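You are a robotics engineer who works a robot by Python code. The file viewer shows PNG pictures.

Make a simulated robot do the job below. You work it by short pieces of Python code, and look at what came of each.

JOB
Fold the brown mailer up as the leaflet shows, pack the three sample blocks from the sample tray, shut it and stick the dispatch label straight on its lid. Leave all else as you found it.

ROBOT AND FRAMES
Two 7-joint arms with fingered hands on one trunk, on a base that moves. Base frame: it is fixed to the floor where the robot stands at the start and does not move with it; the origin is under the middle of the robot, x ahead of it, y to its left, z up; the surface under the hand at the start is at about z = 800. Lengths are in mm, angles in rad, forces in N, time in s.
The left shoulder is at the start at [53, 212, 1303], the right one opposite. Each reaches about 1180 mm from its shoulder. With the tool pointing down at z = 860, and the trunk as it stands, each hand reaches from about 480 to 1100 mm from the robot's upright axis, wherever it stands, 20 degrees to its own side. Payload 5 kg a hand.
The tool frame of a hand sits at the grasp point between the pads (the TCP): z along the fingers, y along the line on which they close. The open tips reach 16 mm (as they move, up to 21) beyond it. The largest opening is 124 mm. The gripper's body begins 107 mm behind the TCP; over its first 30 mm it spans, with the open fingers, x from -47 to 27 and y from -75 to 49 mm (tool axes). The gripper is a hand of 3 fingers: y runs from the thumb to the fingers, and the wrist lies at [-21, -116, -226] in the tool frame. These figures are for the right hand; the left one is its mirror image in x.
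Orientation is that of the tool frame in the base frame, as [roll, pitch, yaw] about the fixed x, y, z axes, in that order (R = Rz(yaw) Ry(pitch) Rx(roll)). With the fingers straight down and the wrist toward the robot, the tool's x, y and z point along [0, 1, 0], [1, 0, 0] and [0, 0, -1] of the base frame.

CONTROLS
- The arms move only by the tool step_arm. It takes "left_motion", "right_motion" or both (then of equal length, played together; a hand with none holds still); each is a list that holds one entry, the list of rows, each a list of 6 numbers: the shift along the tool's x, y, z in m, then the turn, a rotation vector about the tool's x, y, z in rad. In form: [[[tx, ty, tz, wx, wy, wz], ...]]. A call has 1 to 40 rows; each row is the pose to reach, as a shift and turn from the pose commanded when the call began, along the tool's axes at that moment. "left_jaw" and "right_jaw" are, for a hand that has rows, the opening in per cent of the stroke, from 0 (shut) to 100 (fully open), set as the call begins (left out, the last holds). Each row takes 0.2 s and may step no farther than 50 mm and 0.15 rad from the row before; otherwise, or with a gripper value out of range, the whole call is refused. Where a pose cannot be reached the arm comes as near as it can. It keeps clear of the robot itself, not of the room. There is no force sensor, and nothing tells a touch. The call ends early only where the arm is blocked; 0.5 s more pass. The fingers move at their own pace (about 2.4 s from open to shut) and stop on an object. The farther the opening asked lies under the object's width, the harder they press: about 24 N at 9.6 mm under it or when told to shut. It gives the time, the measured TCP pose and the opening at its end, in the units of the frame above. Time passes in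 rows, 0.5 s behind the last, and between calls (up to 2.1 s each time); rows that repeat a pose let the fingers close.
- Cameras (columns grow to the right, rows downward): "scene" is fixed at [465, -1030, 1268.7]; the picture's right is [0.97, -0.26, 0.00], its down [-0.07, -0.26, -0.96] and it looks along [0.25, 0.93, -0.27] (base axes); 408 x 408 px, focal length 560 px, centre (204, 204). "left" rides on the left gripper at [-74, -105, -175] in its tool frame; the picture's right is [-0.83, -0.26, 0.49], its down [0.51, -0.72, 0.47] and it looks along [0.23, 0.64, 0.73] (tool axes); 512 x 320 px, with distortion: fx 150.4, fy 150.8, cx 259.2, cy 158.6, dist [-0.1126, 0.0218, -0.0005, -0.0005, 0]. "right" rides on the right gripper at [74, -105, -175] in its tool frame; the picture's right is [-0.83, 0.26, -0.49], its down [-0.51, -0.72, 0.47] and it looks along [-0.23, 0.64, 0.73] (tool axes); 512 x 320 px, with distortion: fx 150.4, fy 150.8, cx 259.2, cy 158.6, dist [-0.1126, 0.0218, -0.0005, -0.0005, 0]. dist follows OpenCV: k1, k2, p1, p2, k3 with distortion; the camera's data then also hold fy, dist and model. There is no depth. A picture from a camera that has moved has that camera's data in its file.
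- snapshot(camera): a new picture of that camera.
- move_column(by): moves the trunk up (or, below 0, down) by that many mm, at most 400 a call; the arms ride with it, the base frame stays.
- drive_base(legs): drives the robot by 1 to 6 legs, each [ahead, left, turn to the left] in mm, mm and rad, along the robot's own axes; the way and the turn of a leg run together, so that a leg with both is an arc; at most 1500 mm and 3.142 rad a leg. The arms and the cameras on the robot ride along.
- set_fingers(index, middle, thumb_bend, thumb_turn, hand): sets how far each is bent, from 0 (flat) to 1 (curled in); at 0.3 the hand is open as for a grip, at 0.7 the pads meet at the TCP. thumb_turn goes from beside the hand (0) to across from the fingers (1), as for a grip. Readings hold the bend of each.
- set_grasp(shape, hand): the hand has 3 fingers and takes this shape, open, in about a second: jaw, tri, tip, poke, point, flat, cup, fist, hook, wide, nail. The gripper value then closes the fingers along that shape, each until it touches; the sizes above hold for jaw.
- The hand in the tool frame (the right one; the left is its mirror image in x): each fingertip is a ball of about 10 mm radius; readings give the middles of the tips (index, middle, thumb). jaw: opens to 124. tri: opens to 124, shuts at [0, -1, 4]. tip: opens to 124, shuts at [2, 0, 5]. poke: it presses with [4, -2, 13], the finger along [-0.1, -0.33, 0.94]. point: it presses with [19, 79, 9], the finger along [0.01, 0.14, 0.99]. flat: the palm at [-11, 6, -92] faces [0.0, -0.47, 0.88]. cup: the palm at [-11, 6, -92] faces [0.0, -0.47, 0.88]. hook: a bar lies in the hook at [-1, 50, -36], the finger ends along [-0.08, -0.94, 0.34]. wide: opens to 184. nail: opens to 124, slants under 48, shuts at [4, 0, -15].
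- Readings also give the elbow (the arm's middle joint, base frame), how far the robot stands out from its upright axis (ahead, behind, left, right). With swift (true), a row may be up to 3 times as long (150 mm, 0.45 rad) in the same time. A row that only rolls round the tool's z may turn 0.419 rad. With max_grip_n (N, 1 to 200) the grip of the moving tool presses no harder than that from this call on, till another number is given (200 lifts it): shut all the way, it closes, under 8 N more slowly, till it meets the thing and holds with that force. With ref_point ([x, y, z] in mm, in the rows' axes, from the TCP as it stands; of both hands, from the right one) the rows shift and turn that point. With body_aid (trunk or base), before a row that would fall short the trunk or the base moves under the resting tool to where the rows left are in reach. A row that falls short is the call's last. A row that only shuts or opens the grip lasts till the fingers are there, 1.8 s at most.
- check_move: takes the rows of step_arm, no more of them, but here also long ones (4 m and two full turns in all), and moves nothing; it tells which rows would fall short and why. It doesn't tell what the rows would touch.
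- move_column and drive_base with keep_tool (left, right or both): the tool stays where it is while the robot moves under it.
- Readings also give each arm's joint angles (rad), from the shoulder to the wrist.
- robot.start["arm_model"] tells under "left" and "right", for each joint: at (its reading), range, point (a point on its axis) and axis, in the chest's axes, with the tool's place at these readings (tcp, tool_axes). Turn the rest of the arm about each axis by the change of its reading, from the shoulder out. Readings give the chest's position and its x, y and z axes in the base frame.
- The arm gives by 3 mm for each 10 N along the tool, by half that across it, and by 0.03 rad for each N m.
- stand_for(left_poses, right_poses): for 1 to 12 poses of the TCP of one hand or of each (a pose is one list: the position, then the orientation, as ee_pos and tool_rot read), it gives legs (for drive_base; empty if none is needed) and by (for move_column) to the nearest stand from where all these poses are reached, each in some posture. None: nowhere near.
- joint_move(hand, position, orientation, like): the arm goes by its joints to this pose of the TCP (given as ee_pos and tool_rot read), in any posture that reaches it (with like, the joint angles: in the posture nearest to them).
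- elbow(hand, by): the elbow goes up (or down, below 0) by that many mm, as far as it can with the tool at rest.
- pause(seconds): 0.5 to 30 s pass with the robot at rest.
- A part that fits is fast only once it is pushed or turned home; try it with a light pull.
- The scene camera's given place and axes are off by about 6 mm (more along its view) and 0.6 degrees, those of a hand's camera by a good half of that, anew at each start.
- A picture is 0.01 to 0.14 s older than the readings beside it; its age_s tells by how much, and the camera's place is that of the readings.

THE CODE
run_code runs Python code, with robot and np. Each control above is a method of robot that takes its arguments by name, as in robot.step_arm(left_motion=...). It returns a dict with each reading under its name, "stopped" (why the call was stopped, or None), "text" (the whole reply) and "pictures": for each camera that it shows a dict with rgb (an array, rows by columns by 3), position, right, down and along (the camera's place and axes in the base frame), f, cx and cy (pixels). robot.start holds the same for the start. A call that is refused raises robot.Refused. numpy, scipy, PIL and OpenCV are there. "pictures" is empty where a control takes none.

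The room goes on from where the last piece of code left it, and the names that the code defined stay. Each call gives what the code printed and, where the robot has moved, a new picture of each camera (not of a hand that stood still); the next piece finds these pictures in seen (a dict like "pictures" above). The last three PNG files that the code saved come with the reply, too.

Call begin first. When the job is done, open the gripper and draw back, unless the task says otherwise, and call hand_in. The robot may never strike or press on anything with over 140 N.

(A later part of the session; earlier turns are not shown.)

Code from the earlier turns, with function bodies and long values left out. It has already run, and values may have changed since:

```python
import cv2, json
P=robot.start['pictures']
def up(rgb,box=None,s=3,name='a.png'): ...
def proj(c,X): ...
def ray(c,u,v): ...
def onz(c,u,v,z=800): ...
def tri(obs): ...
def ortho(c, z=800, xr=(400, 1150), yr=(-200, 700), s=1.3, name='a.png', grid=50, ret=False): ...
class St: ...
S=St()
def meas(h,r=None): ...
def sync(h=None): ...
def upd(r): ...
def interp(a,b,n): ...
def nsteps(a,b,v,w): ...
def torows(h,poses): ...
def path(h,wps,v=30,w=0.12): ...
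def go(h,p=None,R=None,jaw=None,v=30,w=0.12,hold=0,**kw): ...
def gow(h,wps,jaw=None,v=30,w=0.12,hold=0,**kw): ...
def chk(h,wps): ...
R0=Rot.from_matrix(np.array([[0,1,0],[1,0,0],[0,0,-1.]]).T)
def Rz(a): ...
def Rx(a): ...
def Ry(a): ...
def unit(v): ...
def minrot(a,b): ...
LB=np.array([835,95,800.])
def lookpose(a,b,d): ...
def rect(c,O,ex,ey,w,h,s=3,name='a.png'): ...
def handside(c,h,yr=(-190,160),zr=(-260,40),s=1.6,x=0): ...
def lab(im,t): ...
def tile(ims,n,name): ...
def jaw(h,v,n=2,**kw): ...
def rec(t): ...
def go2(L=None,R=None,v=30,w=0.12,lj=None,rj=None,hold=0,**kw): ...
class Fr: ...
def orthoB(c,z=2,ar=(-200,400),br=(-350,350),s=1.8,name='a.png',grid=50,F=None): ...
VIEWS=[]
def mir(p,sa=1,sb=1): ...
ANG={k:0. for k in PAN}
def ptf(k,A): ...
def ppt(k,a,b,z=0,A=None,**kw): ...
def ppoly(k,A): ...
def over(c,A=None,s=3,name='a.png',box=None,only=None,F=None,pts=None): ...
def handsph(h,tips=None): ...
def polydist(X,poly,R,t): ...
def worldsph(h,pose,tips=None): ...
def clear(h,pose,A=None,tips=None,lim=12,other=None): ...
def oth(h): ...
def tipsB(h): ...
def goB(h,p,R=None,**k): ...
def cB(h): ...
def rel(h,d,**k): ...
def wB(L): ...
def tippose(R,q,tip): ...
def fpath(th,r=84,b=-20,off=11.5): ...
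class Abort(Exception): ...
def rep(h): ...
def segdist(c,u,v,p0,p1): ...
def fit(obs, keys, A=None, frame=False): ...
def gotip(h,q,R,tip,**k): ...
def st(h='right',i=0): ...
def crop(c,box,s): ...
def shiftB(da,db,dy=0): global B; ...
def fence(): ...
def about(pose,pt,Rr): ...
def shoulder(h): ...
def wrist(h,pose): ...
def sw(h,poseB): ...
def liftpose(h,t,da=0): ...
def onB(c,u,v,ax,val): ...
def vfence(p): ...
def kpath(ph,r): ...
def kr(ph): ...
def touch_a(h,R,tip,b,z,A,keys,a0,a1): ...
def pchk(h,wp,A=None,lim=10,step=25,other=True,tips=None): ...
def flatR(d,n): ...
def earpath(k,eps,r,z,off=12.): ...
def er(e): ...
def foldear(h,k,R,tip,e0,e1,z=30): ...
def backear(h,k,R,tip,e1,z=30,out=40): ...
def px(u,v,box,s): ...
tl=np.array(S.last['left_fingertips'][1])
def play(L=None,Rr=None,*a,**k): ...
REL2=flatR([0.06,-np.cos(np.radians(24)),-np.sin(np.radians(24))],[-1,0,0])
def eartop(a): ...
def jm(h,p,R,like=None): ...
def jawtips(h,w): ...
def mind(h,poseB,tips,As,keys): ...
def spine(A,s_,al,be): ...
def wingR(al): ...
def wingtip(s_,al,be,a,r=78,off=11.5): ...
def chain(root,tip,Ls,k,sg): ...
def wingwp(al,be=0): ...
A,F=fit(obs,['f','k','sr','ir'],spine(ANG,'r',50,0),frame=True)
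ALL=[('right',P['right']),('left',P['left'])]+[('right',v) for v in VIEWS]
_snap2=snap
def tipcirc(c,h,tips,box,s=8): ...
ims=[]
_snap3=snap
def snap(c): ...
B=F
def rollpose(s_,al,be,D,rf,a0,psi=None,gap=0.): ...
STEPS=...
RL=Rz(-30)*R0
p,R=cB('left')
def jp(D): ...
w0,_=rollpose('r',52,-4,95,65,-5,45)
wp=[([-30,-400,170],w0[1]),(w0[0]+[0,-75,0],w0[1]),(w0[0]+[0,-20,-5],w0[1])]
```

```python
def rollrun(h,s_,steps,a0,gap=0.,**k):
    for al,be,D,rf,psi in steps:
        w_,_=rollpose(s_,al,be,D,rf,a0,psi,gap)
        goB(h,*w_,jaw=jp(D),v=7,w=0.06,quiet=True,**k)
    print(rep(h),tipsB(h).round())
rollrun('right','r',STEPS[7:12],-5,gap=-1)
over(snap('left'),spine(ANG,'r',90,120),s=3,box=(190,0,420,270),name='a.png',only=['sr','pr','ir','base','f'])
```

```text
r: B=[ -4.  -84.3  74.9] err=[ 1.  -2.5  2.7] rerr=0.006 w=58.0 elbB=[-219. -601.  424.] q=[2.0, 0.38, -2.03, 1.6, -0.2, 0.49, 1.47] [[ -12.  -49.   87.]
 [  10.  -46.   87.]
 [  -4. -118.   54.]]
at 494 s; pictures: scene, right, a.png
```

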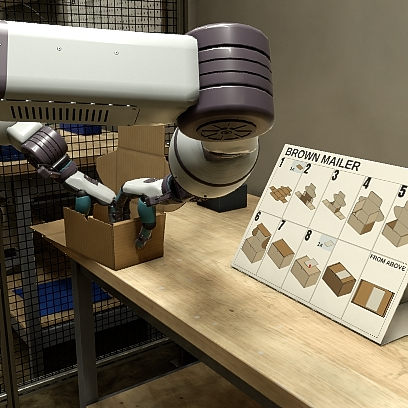

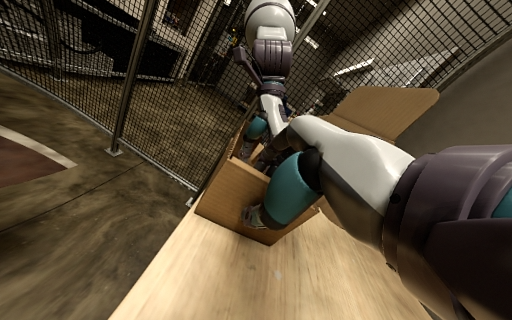

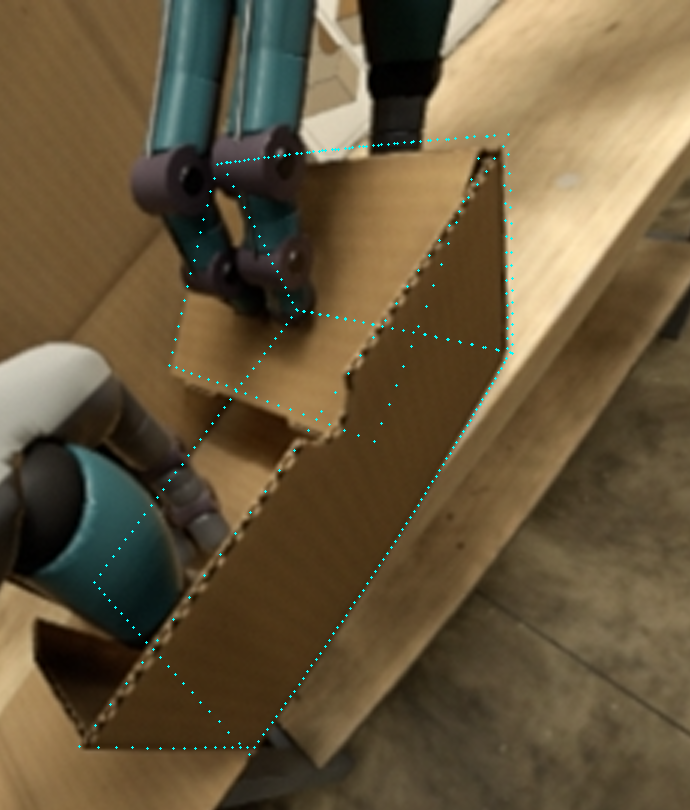

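```python
rollrun('right','r',STEPS[12:],-5,gap=-1.5,max_grip_n=20)
jaw('right',jp(33.5),2)
print(S.last['right_grip_width'],tipsB('right').round(1))
up(snap('left')['rgb'],(250,30,380,160),7,'a.png')
```

```text
r: B=[  -3.8 -104.2   49.6] err=[ 1.2 -2.2  5.3] rerr=0.006 w=17.2 elbB=[-204. -576.  471.] q=[2.1, 0.32, -2.17, 1.6, -0.23, 0.44, 1.56] [[ -12.  -91.   51.]
 [  11.  -90.   51.]
 [  -5. -114.   46.]]
14.4 [[ -10.8  -90.3   47.3]
 [  11.6  -89.3   48.4]
 [  -3.4 -116.4   42.5]]
at 500 s; pictures: scene, right, a.png
```

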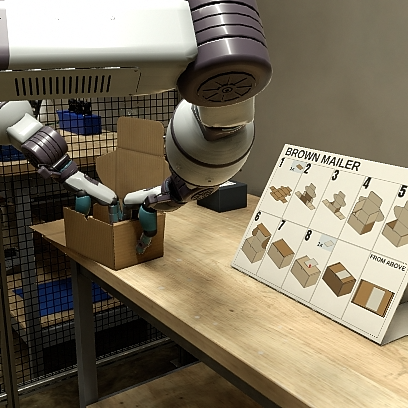

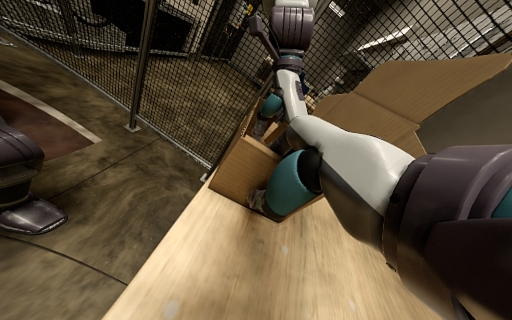

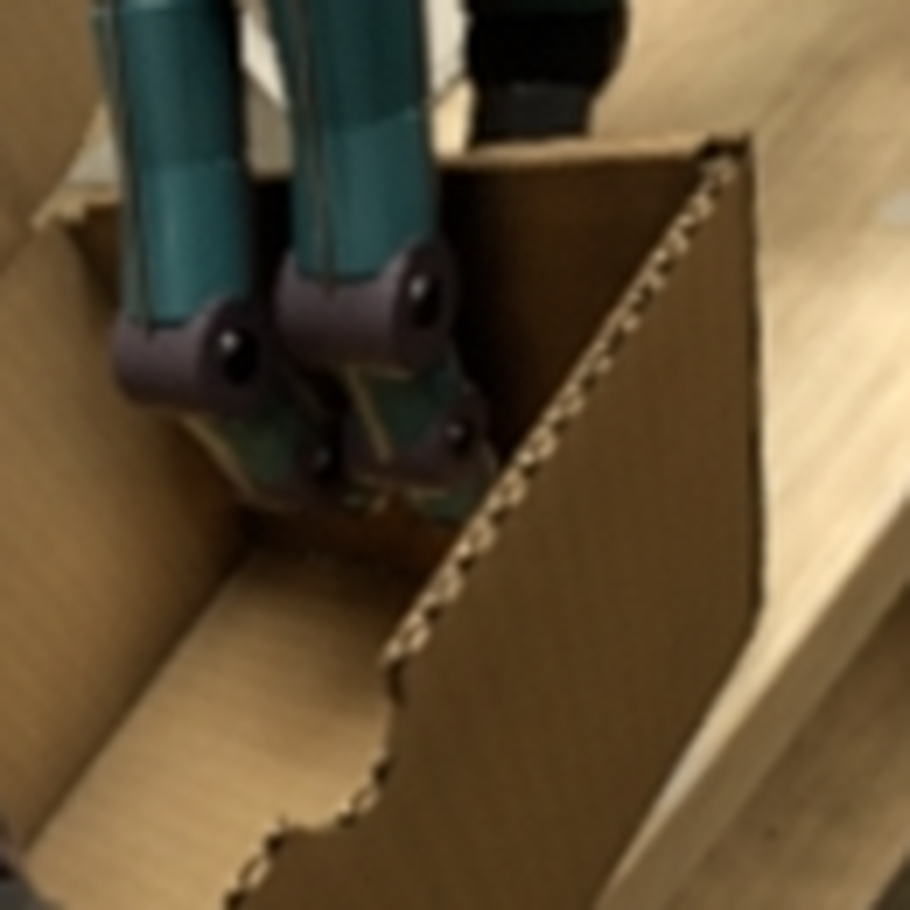

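```python
goB('right',[-5,-103.5,40],Rz(90)*R0,v=3,quiet=True)
jaw('right',0,6,max_grip_n=20);print(S.last['right_grip_width'],tipsB('right').round(1),rep('right'))
im1=crop(snap('left'),(250,30,380,160),5)
jaw('right',35,6);print(S.last['right_grip_width'],tipsB('right').round(1))
im2=crop(snap('left'),(250,30,380,160),5)
tile([im1,im2],2,'a.png')
```

```text
6.0 [[ -12.8  -93.5   36.8]
 [  10.7  -90.8   37. ]
 [  -4.5 -115.6   38.8]] r: B=[  -4.5 -105.    41.6] err=[ 0.5 -1.5  1.6] rerr=0.004 w=6.0 elbB=[-180. -492.  554.] q=[2.26, 0.12, -2.36, 1.59, -0.36, 0.4, 1.84]
44.3 [[ -13.4  -73.7   36.4]
 [  11.6  -74.2   36.7]
 [  -4.8 -137.6   39. ]]
at 506 s; pictures: scene, right, a.png
```

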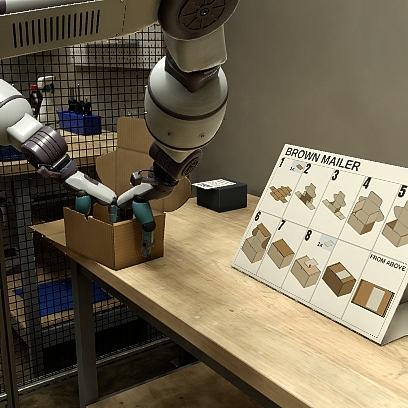

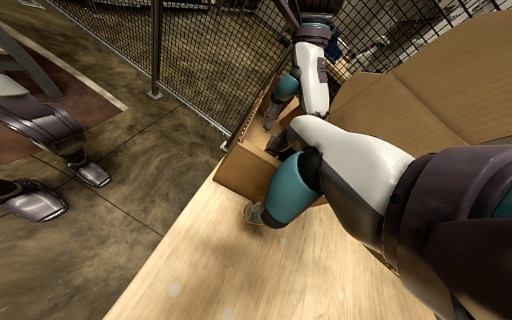

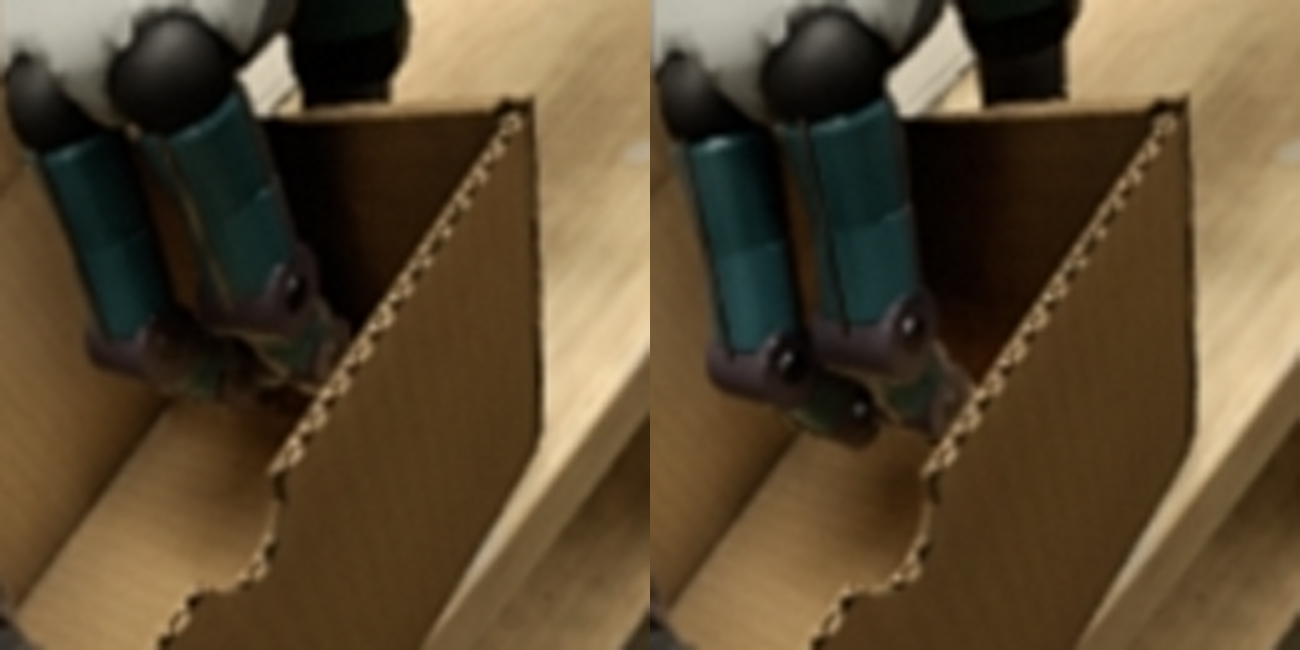

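```python
ANG.update(sr=90,pr=90,ir=90,kr=90,fr=90)
wp=[([-2,61,160],RL),([-50,170,190],RL)]
pchk('left',wp,lim=3);gow('left',wB(wp),v=20)
goB('right',[0,-104.5,55],Rz(90)*R0,v=8,quiet=True)
jaw('right',0,6,max_grip_n=15)
dv=np.array([0.342,-0.9397,0])*100+np.array([0.9397,0.342,0])*5
go('right',S.cmd['right'][0]+dv+[0,0,0.5],None,v=8)
B=Fr(B.o+dv,B.yaw)
jaw('right',30,5)
goB('right',[0,-104.5,150],Rz(90)*R0,v=15)
for v in(-350,-150,0,150,300): print(B.i([588*.9397-v*.342,588*.342+v*.9397,800]).round())
print('leaflet corner',B.i(LB).round(),'yaw',B.yaw)
over(snap('left'),s=3,box=(200,0,480,270),name='a.png')
```

```text
l: B=[-51.7 169.8 188.9] err=[-1.7 -0.2 -1.1] rerr=0.005 w=13.5 elbB=[-483.  526.  389.] q=[-0.37, 1.35, 0.78, 2.29, 1.25, -1.01, 0.29]
r: B=[  -8.5 -205.6   56.8] err=[-1.3 -1.2  1.3] rerr=0.002 w=6.8 elbB=[-225. -595.  539.] q=[2.23, 0.36, -2.28, 1.66, -0.6, 0.51, 1.91]
r: B=[  -0.  -105.3  152.3] err=[-0.  -0.8  2.3] rerr=0.004 w=37.3 elbB=[-238. -504.  603.] q=[2.38, 0.38, -2.26, 1.72, -0.55, 0.59, 1.97]
[ -99. -283.    0.]
[-74. -85.   0.]
[-56.  64.   0.]
[-38. 213.   0.]
[-20. 362.   0.]
leaflet corner [ 147. -158.    0.] yaw 26.986414979140076
at 521 s; pictures: scene, right, left, a.png
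```

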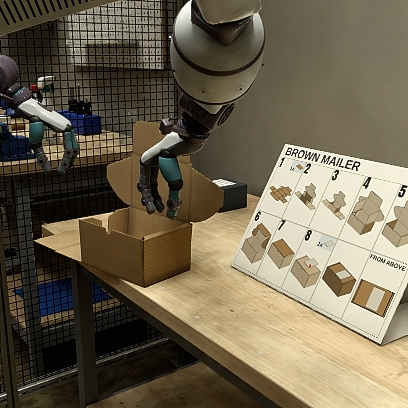

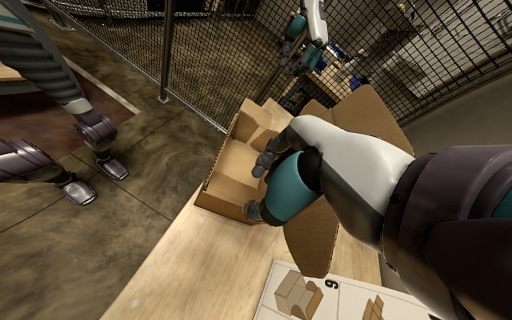

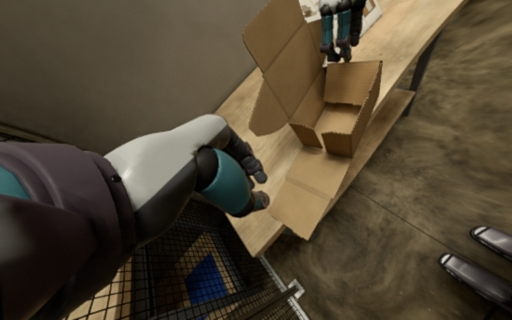

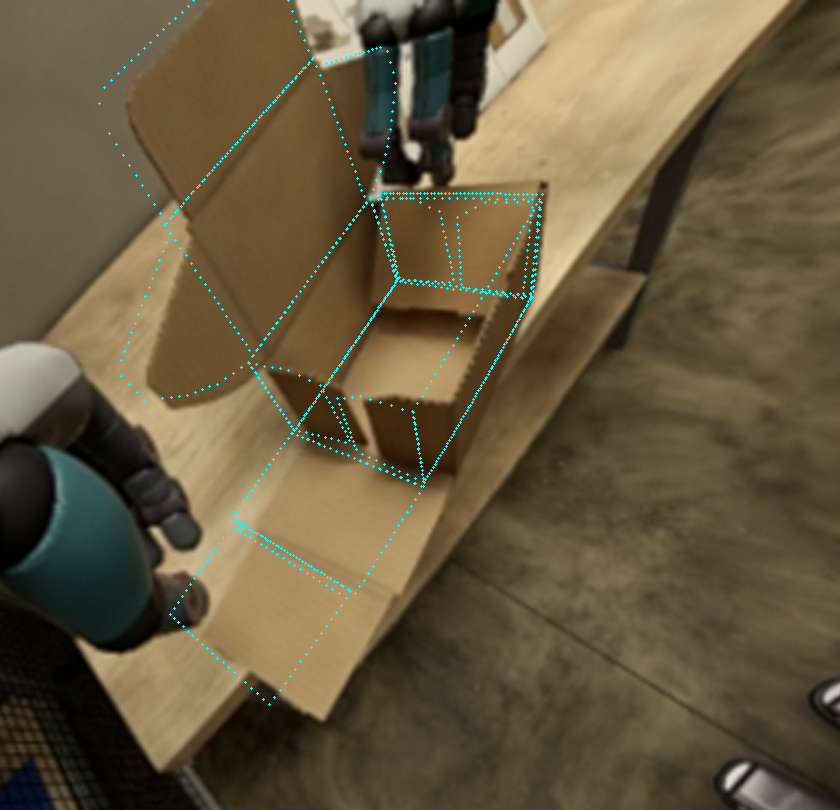

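```python
gow('left',wB([([-60,170,170],Rz(-60)*R0),([-20,90,160],Rz(-75)*Ry(-10)*R0)]),v=20)
gow('right',wB([([-40,-200,170],Rz(60)*R0)]),v=20)
cl=snap('left');up(cl['rgb'],(200,40,400,280),4.5,'a.png')
cr=snap('right');up(cr['rgb'],(130,40,330,280),4.5,'b.png')
```

```text
l: B=[-20.   89.6 159.2] err=[ 0.  -0.4 -0.8] rerr=0.007 w=13.5 elbB=[-299.  565.  514.] q=[-0.55, 1.84, 0.7, 2.13, 2.04, -0.48, -0.68]
r: B=[ -40.1 -200.9  172.4] err=[-0.1 -0.9  2.4] rerr=0.004 w=37.2 elbB=[-318. -542.  691.] q=[2.67, 0.5, -2.56, 2.02, -0.7, 0.2, 2.51]
at 526 s; pictures: scene, right, left, a.png, b.png
```

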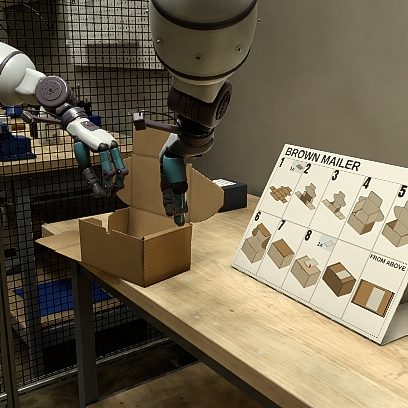

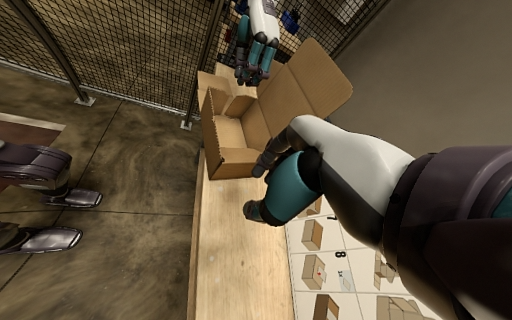

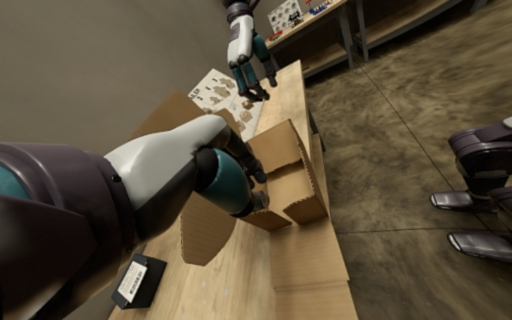

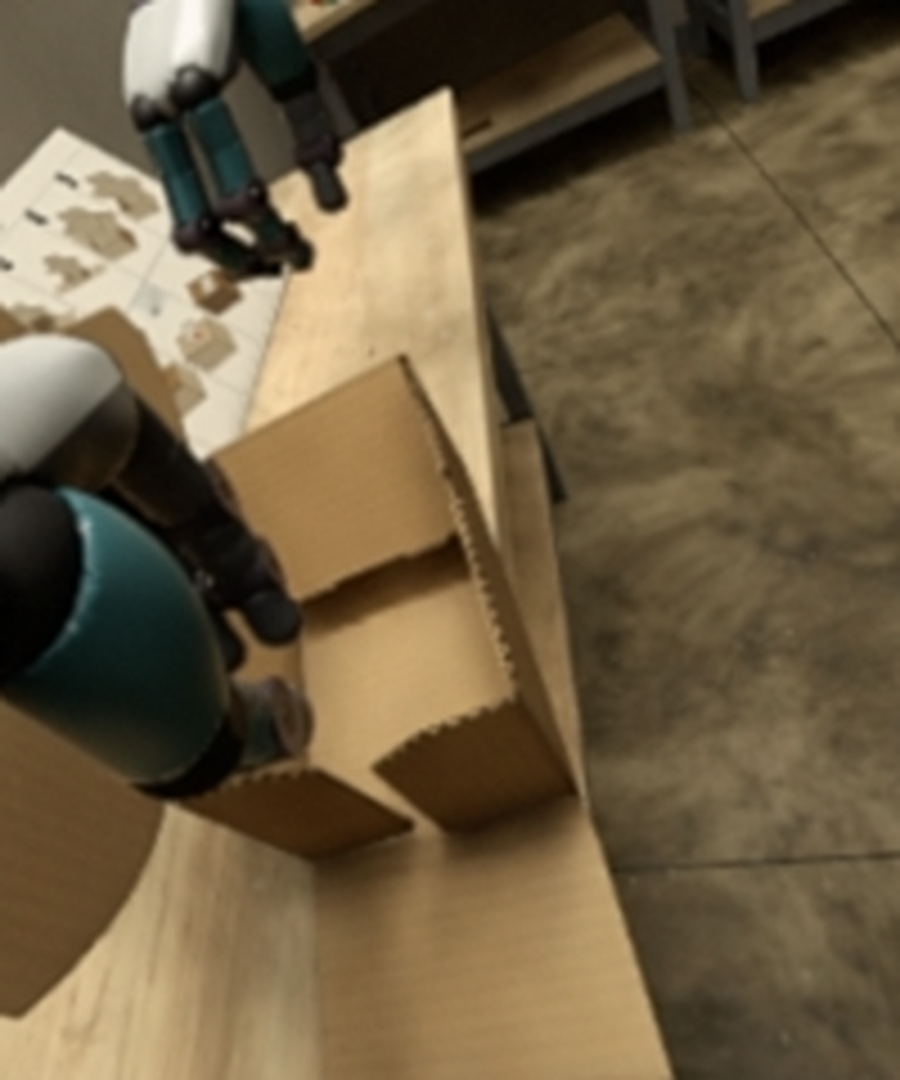

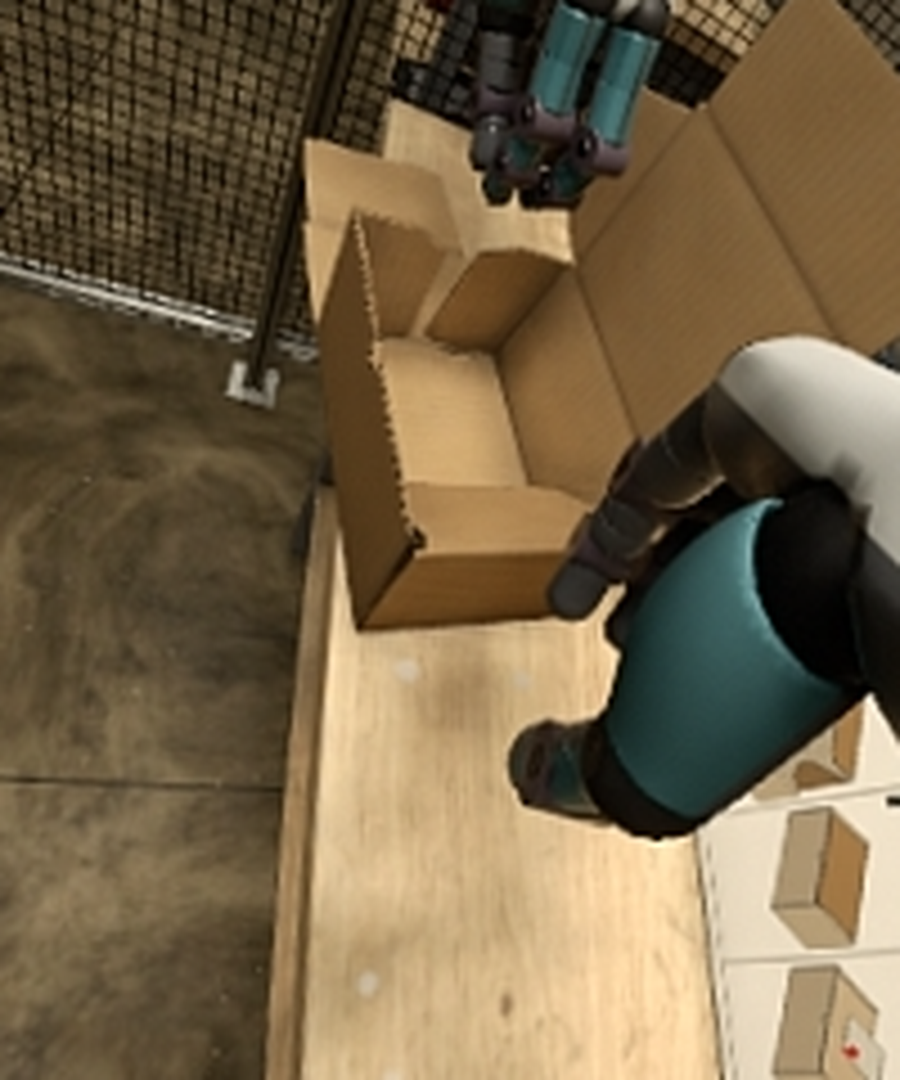

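```python
bx=(200,40);bR=(130,40);s=4.5
obs=[(cl,*px(403,357,bx,s),'f',(-167.5,-103.5)),(cl,*px(515,698,bx,s),'f',(-167.5,103.5)),(cl,*px(577,793,bx,s),'base',(-66,104)),(cl,*px(315,860,bx,s),'base',(66,104)),
(cl,*px(370,572,bx,s),'ir',(-60,-317),(60,-317)),
(cr,*px(357,630,bR,s),'base',(-66,-107)),(cr,*px(358,212,bR,s),'f',(-167.5,103.5)),(cr,*px(497,355,bR,s),'base',(66,103)),(cr,*px(577,265,bR,s),'k',(167.5,101)),(cr,*px(305,140,bR,s),'il',(-60.5,317)),(cr,*px(415,553,bR,s),'sr',(-67,-210)),(cr,*px(470,486,bR,s),'ir',(-60,-317),(60,-317)),(cr,*px(703,108,bR,s),'lid',(297.5,96))]
A,F=fit(obs,['f','k','sr','ir','lid'],{**ANG,'pr':75,'ir':65},frame=True)
```

```text
{'f': 90.1, 'k': 80.9, 'sr': 87.8, 'ir': 62.5, 'lid': 6.2, 'da': -8.5, 'db': -9.8, 'dyaw': 5.1} res [ 1.   0.4 -0.7 -0.5  0.5  0.4 -0.2  0.3 -0.7  0.2  0.   0.  -0.5 -0.7
  0.8 -0.2  0.6 -0.3  0.1  0.5 -0.5  0.   0.2 -0.4]
at 526 s; pictures: none, as the robot has not moved
```

```python
B=F;ANG.update(f=90,k=81,lid=6,sr=88,pr=70,ir=68)
r=upd(robot.elbow(hand='right',by=-300));sync('right');print(rep('right'))
jaw('right',jp(110),5)
Rj=Rz(90)*R0
wp=[([-5,-120,170],Rj),([-5,-88,140],Rj),([-5,-88,85],Rj)]
pchk('right',wp,lim=5)
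gow('right',wB(wp),v=20)
ST2=[(90,135,83,72,None),(90,147,68,72,None),(90,158,55,72,None),(90,168,43,72,None),(90,176,33,72,None)]
rollrun('right','r',ST2,-3,gap=-1,max_grip_n=200)
goB('right',[-3,-104.5,36],Rj,jaw=jp(24.5),v=2,hold=2);print(tipsB('right').round(1))
goB('right',[-3,-104.5,27],Rj,v=2,hold=1);print(tipsB('right').round(1))
jaw('right',0,6);print(S.last['right_grip_width'],tipsB('right').round(1))
im1=crop(snap('left'),(240,100,350,240),6)
jaw('right',80,10);print(tipsB('right').round(1))
im2=crop(snap('left'),(240,100,350,240),6)
tile([im1,im2],2,'a.png')
```

```text
r: B=[ -48.6 -186.8  172.6] err=[0. 0. 0.] rerr=0.000 w=37.2 elbB=[-383. -586.  568.] q=[2.4, 0.73, -2.15, 2.02, -1.36, 0.52, 3.0]
r: B=[ -4.8 -88.   84.3] err=[ 0.2  0.  -0.7] rerr=0.005 w=91.2 elbB=[-274. -511.  450.] q=[2.05, 0.48, -1.9, 1.69, -1.05, 0.8, 2.18]
r: B=[  -2.1 -100.3   38.6] err=[0.9 0.2 1.4] rerr=0.009 w=15.4 elbB=[-276. -507.  425.] q=[1.98, 0.48, -1.92, 1.64, -1.05, 0.77, 2.11] [[ -10.  -86.   35.]
 [  13.  -85.   36.]
 [  -2. -111.   37.]]
r: B=[  -2.4 -102.6   38.8] err=[0.6 1.9 2.8] rerr=0.009 w=13.2 elbB=[-278. -510.  423.] q=[1.97, 0.49, -1.91, 1.64, -1.05, 0.77, 2.1]
[[ -10.7  -88.3   35.5]
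 [  13.4  -86.9   35.8]
 [  -2.6 -113.5   37.6]]
r: B=[  -1.6 -103.4   36.2] err=[1.4 1.1 9.2] rerr=0.009 w=13.7 elbB=[-276. -509.  418.] q=[1.97, 0.49, -1.91, 1.63, -1.05, 0.77, 2.1]
[[  -9.4  -90.4   31.7]
 [  13.   -88.2   34. ]
 [  -1.7 -114.2   35. ]]
13.7 [[  -9.3  -90.4   31.6]
 [  13.2  -88.3   33.9]
 [  -1.6 -114.3   34.9]]
[[ -11.5  -43.8   21.9]
 [  13.1  -44.6   22. ]
 [  -3.7 -165.    23.1]]
at 546 s; pictures: scene, right, a.png
```

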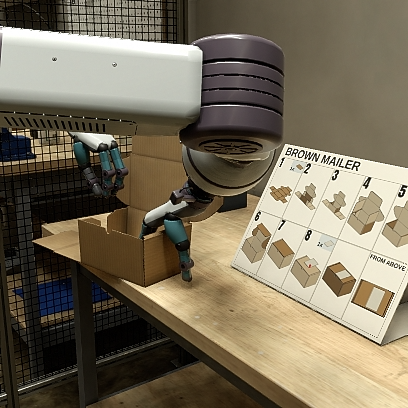

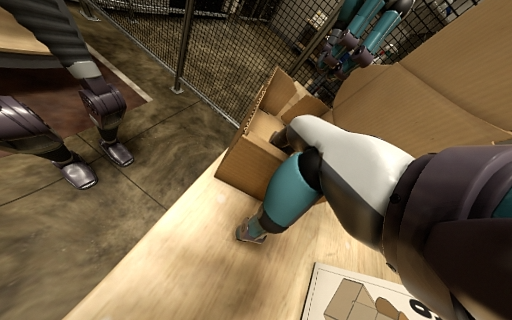

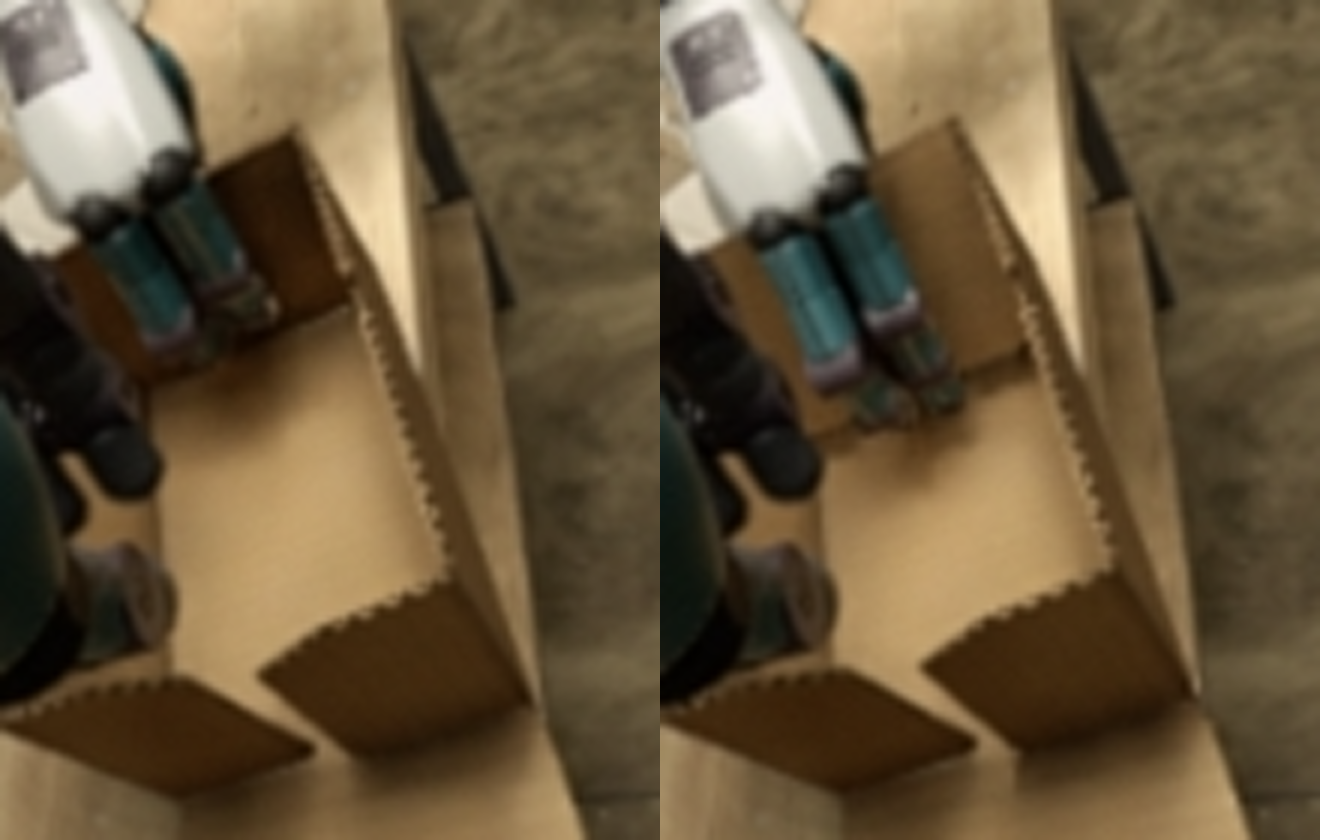

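```python
shiftB(-2,0,1.5)
goB('right',[-3,-104.5,62],Rj,v=8,quiet=True)
ST3=[(90,135,83,66,None),(90,147,66,64,None),(90,158,53,64,None),(90,168,42,64,None),(90,176,33,64,None)]
rollrun('right','r',ST3,-3,gap=-1)
goB('right',[-3,-104,46],Rj,v=2,quiet=True)
jaw('right',0,6);print(S.last['right_grip_width'],tipsB('right').round(1),rep('right'))
for z in (43,40,38):
    goB('right',[-3,-104,z],Rj,v=2,quiet=True);print(z,S.last['right_grip_width'],tipsB('right').round(1).tolist(),(B.i(meas('right')[0])-cB('right')[0]).round(1))
im1=crop(snap('left'),(240,100,350,240),6)
jaw('right',80,10);print(tipsB('right').round(1))
im2=crop(snap('left'),(240,100,350,240),6)
tile([im1,im2],2,'a.png')
```

```text
r: B=[  -3.3 -101.8   44.7] err=[-0.3 -0.5  0.6] rerr=0.006 w=13.8 elbB=[-293. -510.  414.] q=[1.95, 0.51, -1.87, 1.62, -0.98, 0.8, 2.01] [[ -11.  -88.   41.]
 [  13.  -87.   42.]
 [  -3. -113.   42.]]
9.7 [[ -10.7  -93.3   40.6]
 [  13.3  -92.    40.1]
 [  -1.4 -116.8   43.2]] r: B=[  -1.4 -105.3   44.7] err=[ 1.6 -1.3 -1.3] rerr=0.007 w=9.7 elbB=[-287. -504.  427.] q=[1.99, 0.49, -1.91, 1.64, -1.03, 0.79, 2.07]
43 9.8 [[-11.7, -93.3, 40.7], [12.2, -92.0, 40.2], [-2.4, -116.8, 43.3]] [ 0.5 -1.3  1.8]
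40 9.8 [[-11.8, -93.3, 40.5], [12.2, -91.9, 40.1], [-2.4, -116.8, 43.0]] [ 0.5 -1.3  4.6]
38 9.8 [[-11.7, -93.1, 40.2], [12.2, -91.8, 39.8], [-2.5, -116.7, 42.7]] [ 0.5 -1.2  6.3]
[[  -9.7  -44.9   33.2]
 [  14.1  -44.9   32.6]
 [  -1.6 -164.2   33.7]]
at 562 s; pictures: scene, right, a.png
```

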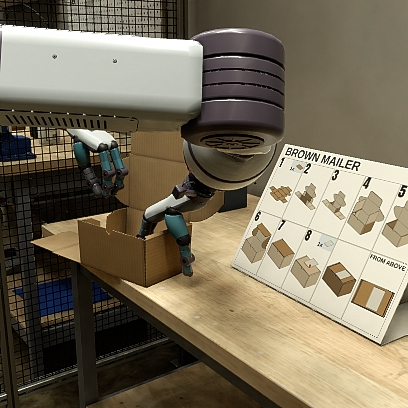

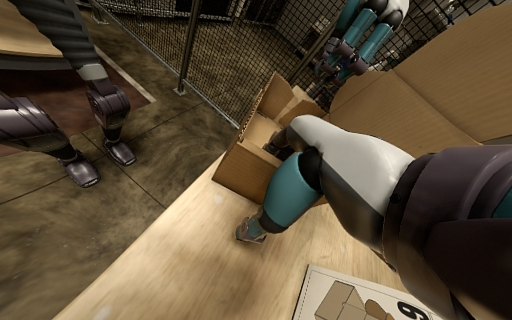

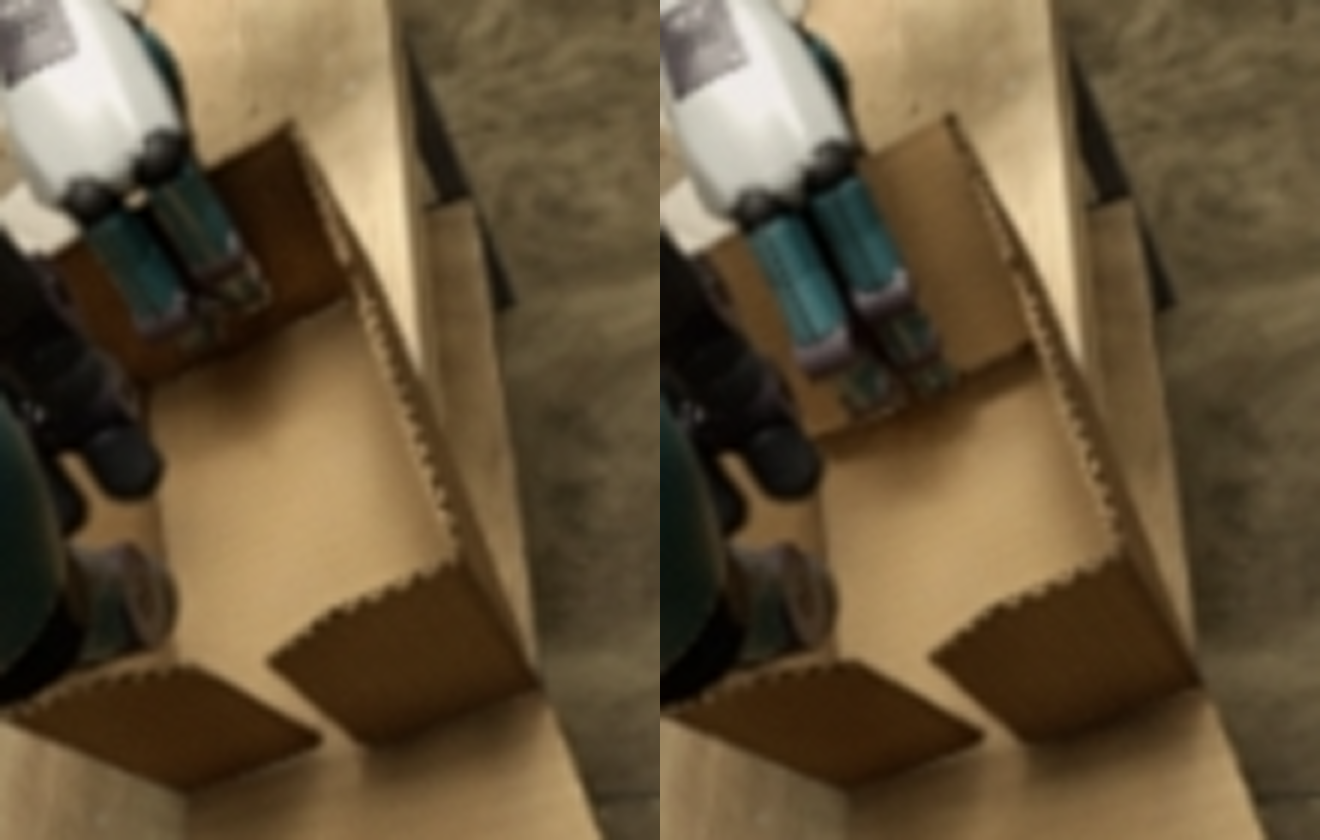

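```python
shiftB(-1,-1,1.0)
goB('right',[-3,-104,150],Rj,v=15,quiet=True);goB('right',[-40,-190,170],Rz(60)*R0,v=20)
gow('left',wB([([-60,200,190],Rz(-70)*R0)]),v=20)
upd(robot.set_grasp(shape='flat',hand='left'))
jm('left',*tippose(REL2,[-20,170,160],tl),like=[0.7,1.13,-0.33,1.47,2.31,-1.67,-0.04]);print(fence())
cr=snap('right');over(cr,s=4,box=(150,30,350,220),name='a.png',only=['k','f','lid','kl','fl','base','sr'])
```

```text
r: B=[ -40.4 -191.3  169.5] err=[-0.4 -1.3 -0.5] rerr=0.009 w=100.0 elbB=[-400. -573.  542.] q=[2.29, 0.74, -2.06, 1.94, -1.21, 0.6, 2.71]
l: B=[-60.  199.2 188.6] err=[-0.  -0.8 -1.4] rerr=0.005 w=13.5 elbB=[-333.  683.  420.] q=[-0.27, 1.47, 0.65, 2.34, 1.59, -0.94, -0.21]
None l: B=[-125.6  236.7  205.8] err=[ 0.2 -0.2 -0.3] rerr=0.005 w=0.0 elbB=[-423.  675.  287.] q=[-0.18, 1.14, 0.51, 2.04, 2.32, -1.23, 0.26]
182
at 571 s; pictures: scene, right, left, a.png
```

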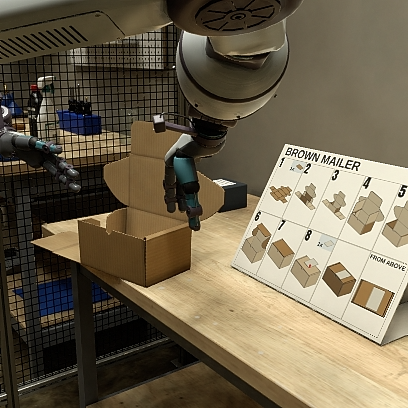

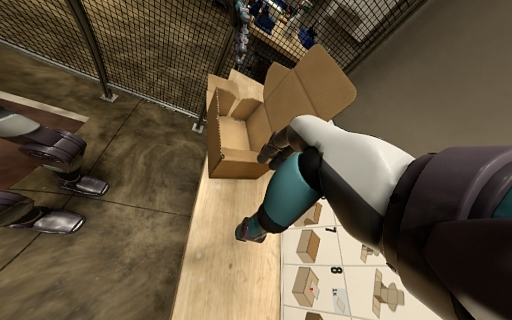

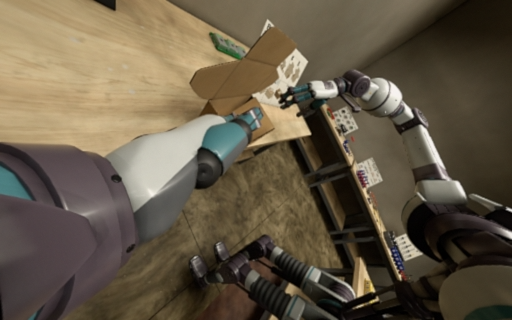

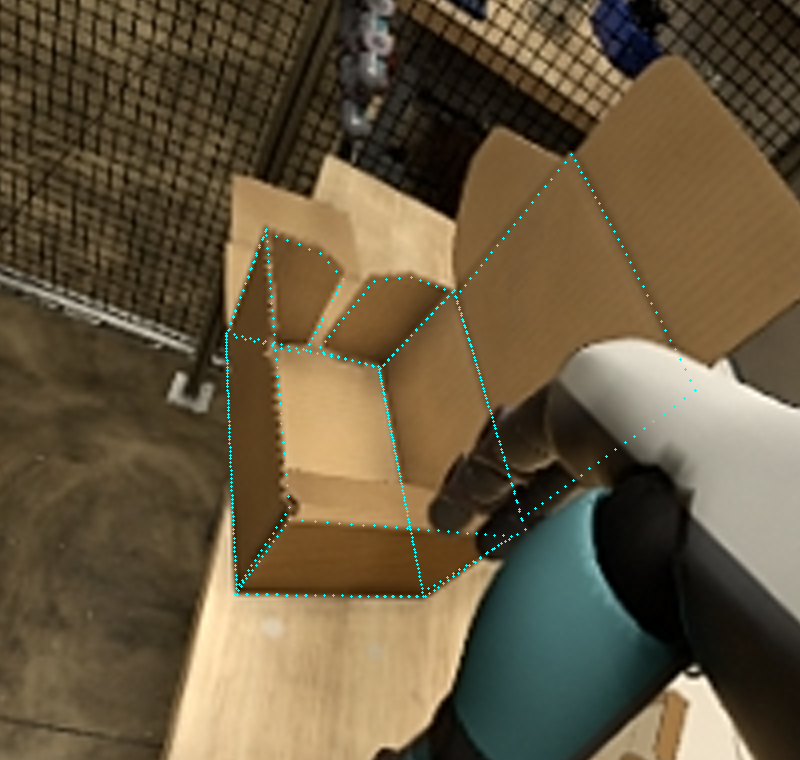

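```python
wp=[tippose(REL2,q,tl) for q in ([20,150,140],[35,84,128])]
pchk('left',wp,lim=5);gow('left',wB(wp),v=20)
ims=[]
for z in (100,94):
    gotip('left',[33,84,z],REL2,tl,v=4,hold=1);print(tipsB('left')[1].round(1))
    ims.append(over(snap('right'),{**ANG,'k':90,'lid':0},s=4,box=(190,50,310,170),name=None,only=['k','lid','kl']))
gotip('left',[30,84,130],REL2,tl,v=10)
ims.append(over(snap('right'),{**ANG,'k':90,'lid':0},s=4,box=(190,50,310,170),name=None,only=['k','lid','kl']))
tile(ims,3,'a.png')
```

```text
l: B=[-71.8 149.6 173. ] err=[-0.9 -1.4 -1.1] rerr=0.004 w=0.0 elbB=[-329.  649.  290.] q=[0.33, 1.23, -0.08, 1.96, 2.31, -1.05, 0.26]
l: B=[-72.9 151.1 145.7] err=[-0.1  0.1 -0.4] rerr=0.006 w=0.0 elbB=[-333.  648.  278.] q=[0.33, 1.21, -0.12, 1.94, 2.29, -1.04, 0.22]
[ 32.   83.3 100.6]
l: B=[-74.8 151.5 142.9] err=[-2.   0.5  2.8] rerr=0.027 w=0.0 elbB=[-334.  645.  269.] q=[0.33, 1.19, -0.12, 1.94, 2.28, -1.05, 0.2]
[ 31.9  82.3 102.1]
l: B=[-76.4 150.2 176.8] err=[-0.6 -0.7  0.7] rerr=0.002 w=0.0 elbB=[-330.  656.  293.] q=[0.31, 1.24, -0.07, 1.98, 2.32, -1.04, 0.26]
at 578 s; pictures: scene, left, a.png
```

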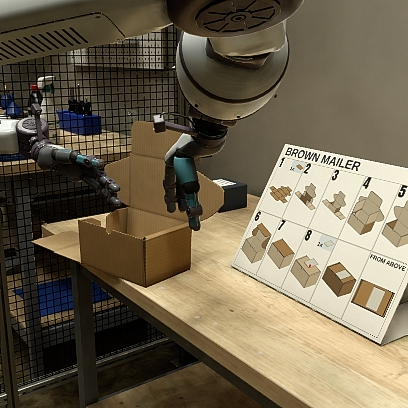

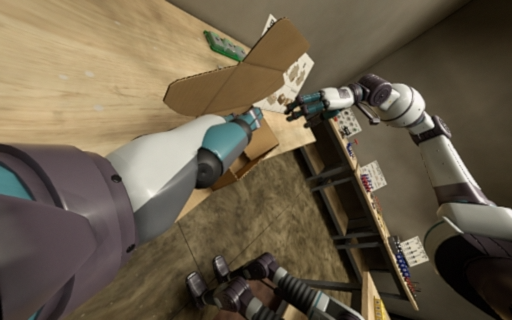

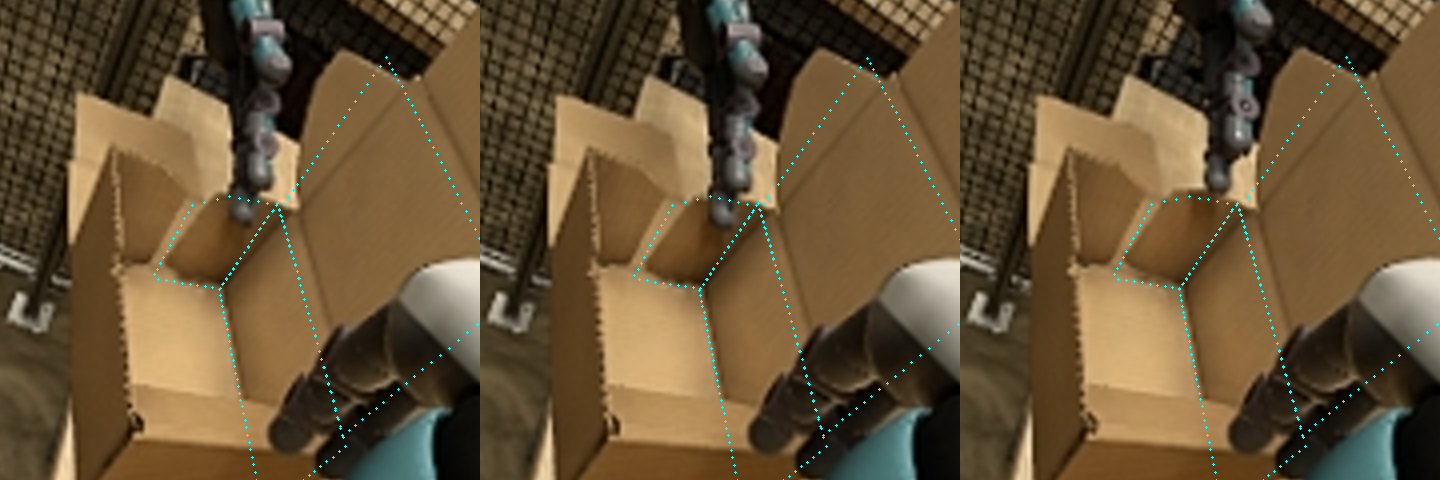

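```python
gotip('left',[43,84,115],REL2,tl,v=10,quiet=True);gotip('left',[43,84,95],REL2,tl,v=4,quiet=True)
ims=[]
gotip('left',[24,84,90],REL2,tl,v=2.5,hold=1);print(tipsB('left')[1].round(1))
ims.append(over(snap('right'),{**ANG,'k':90,'lid':0},s=5,box=(190,50,310,170),name=None,only=['k','lid','kl','base']))
gotip('left',[24,84,130],REL2,tl,v=8)
ims.append(over(snap('right'),{**ANG,'k':90,'lid':0},s=5,box=(190,50,310,170),name=None,only=['k','lid','kl','base']))
tile(ims,2,'a.png')
```

```text
l: B=[-81.5 150.6 136.2] err=[ 0.3 -0.4  0.1] rerr=0.004 w=0.0 elbB=[-337.  648.  274.] q=[0.3, 1.21, -0.12, 1.95, 2.29, -1.03, 0.2]
[25.  83.8 89.9]
l: B=[-80.9 152.6 175. ] err=[ 1.   1.6 -1.1] rerr=0.003 w=0.0 elbB=[-335.  660.  299.] q=[0.28, 1.25, -0.05, 1.99, 2.32, -1.03, 0.25]
at 584 s; pictures: scene, left, a.png
```

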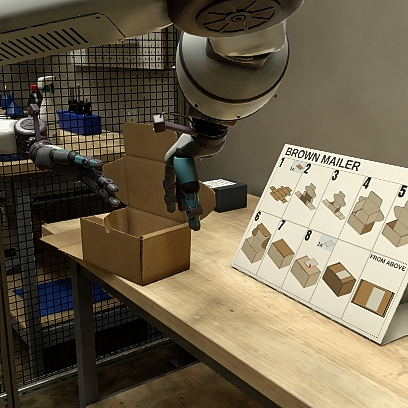

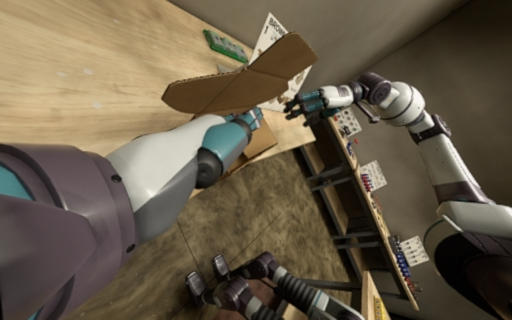

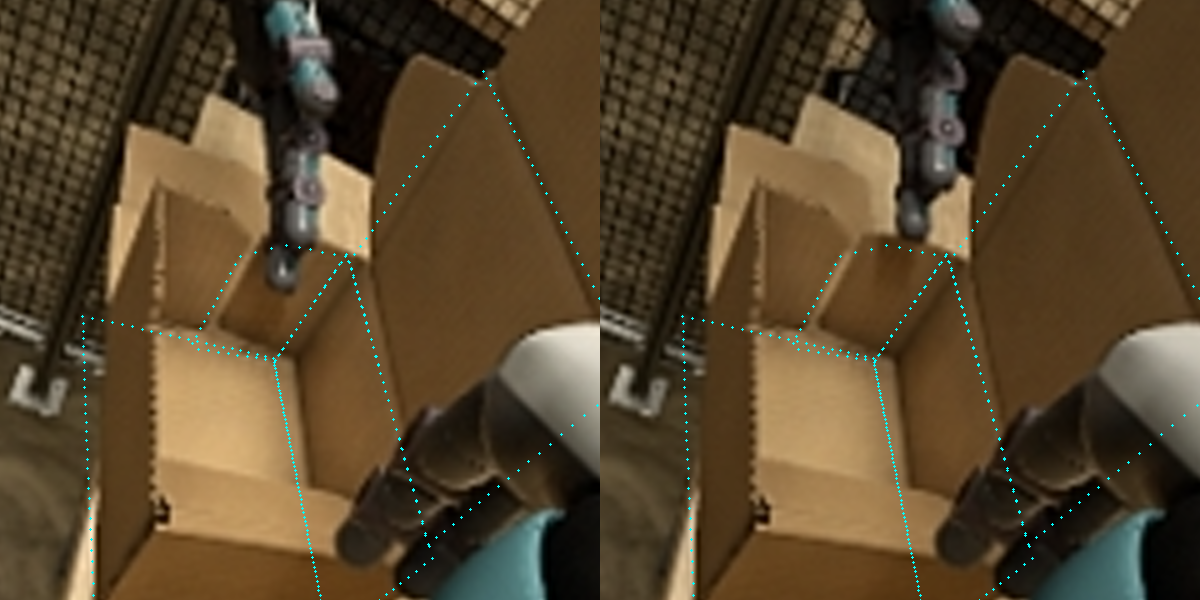

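```python
cr=snap('right');up(cr['rgb'],(180,30,370,200),5,'a.png')
```

```text
at 584 s; pictures: a.png
```

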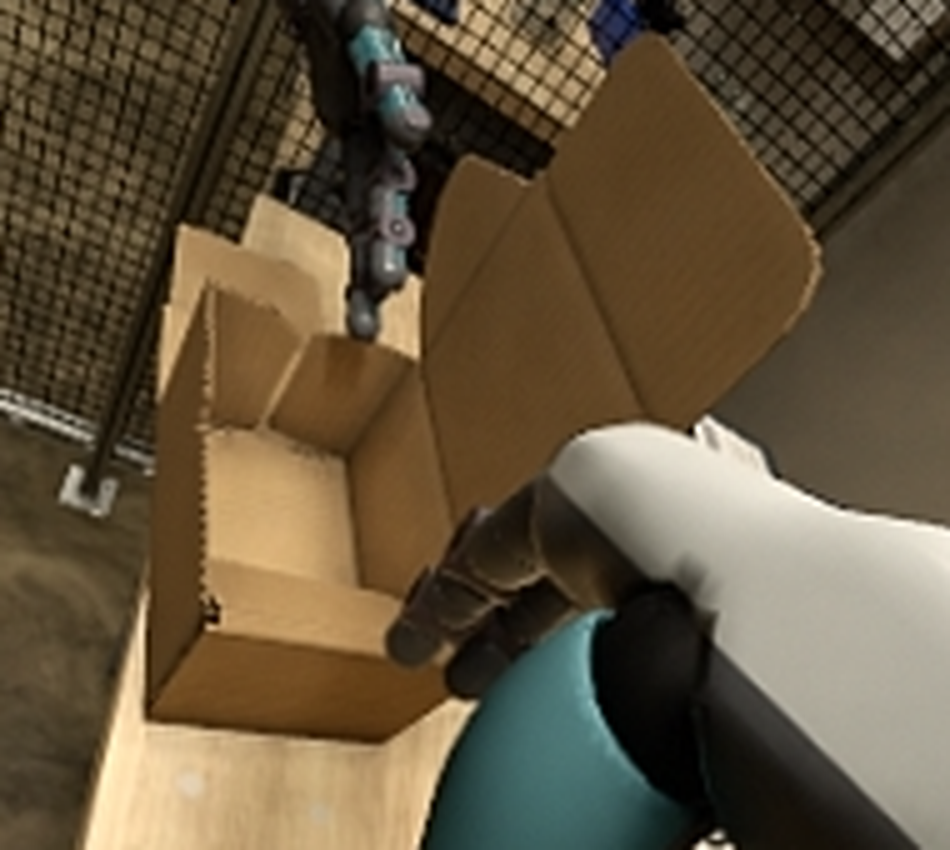

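```python
bR=(180,30);s=5
obs=[(cr,*px(147,718,bR,s),'base',(-66,-108)),(cr,*px(378,742,bR,s),'base',(66,-108)),(cr,*px(210,285,bR,s),'f',(-167.5,103.5)),(cr,*px(347,457,bR,s),'base',(65,102)),(cr,*px(418,362,bR,s),'k',(167.5,101)),(cr,*px(178,226,bR,s),'il',(-60.5,317)),(cr,*px(207,628,bR,s),'sr',(-67,-210)),(cr,*px(300,576,bR,s),'ir',(-60,-317),(60,-317)),(cr,*px(540,180,bR,s),'lid',(297.5,96))]
A,F=fit(obs,['f','k','sr','ir','lid'],{**ANG,'pr':75,'ir':65},frame=True)
B=F;ANG.update(A);print(B.yaw)
REL4=flatR([0.25,-0.72,-0.65],[-1,0,0])
wS=tippose(REL4,[-48,-102,115],tl)
print(clear('left',B.pose(*wS),{**ANG,'sr':90,'pr':90,'ir':90},lim=25,other=worldsph('right',B.pose([8,-104,46],Rj),jawtips('right',8))),sw('left',wS))
```

```text
{'f': 90.0, 'k': 90.0, 'sr': 85.4, 'ir': 60.3, 'lid': 3.5, 'da': 8.3, 'db': 8.2, 'dyaw': -4.5} res [-0.3  0.1  0.1  0.   0.3 -0.9 -0.8  1.6  0.2 -0.1  0.  -0.1  0.4  0.
  0.   0.5 -1. ]
30.082984269506518
{'f': (11, 'middle'), 'fr': (4, 'middle'), 'sr': (1, 'middle'), 'pr': (0, 'middle'), 'ir': (0, 'middle'), 'other': (8, 'index')} 422
at 584 s; pictures: none, as the robot has not moved
```

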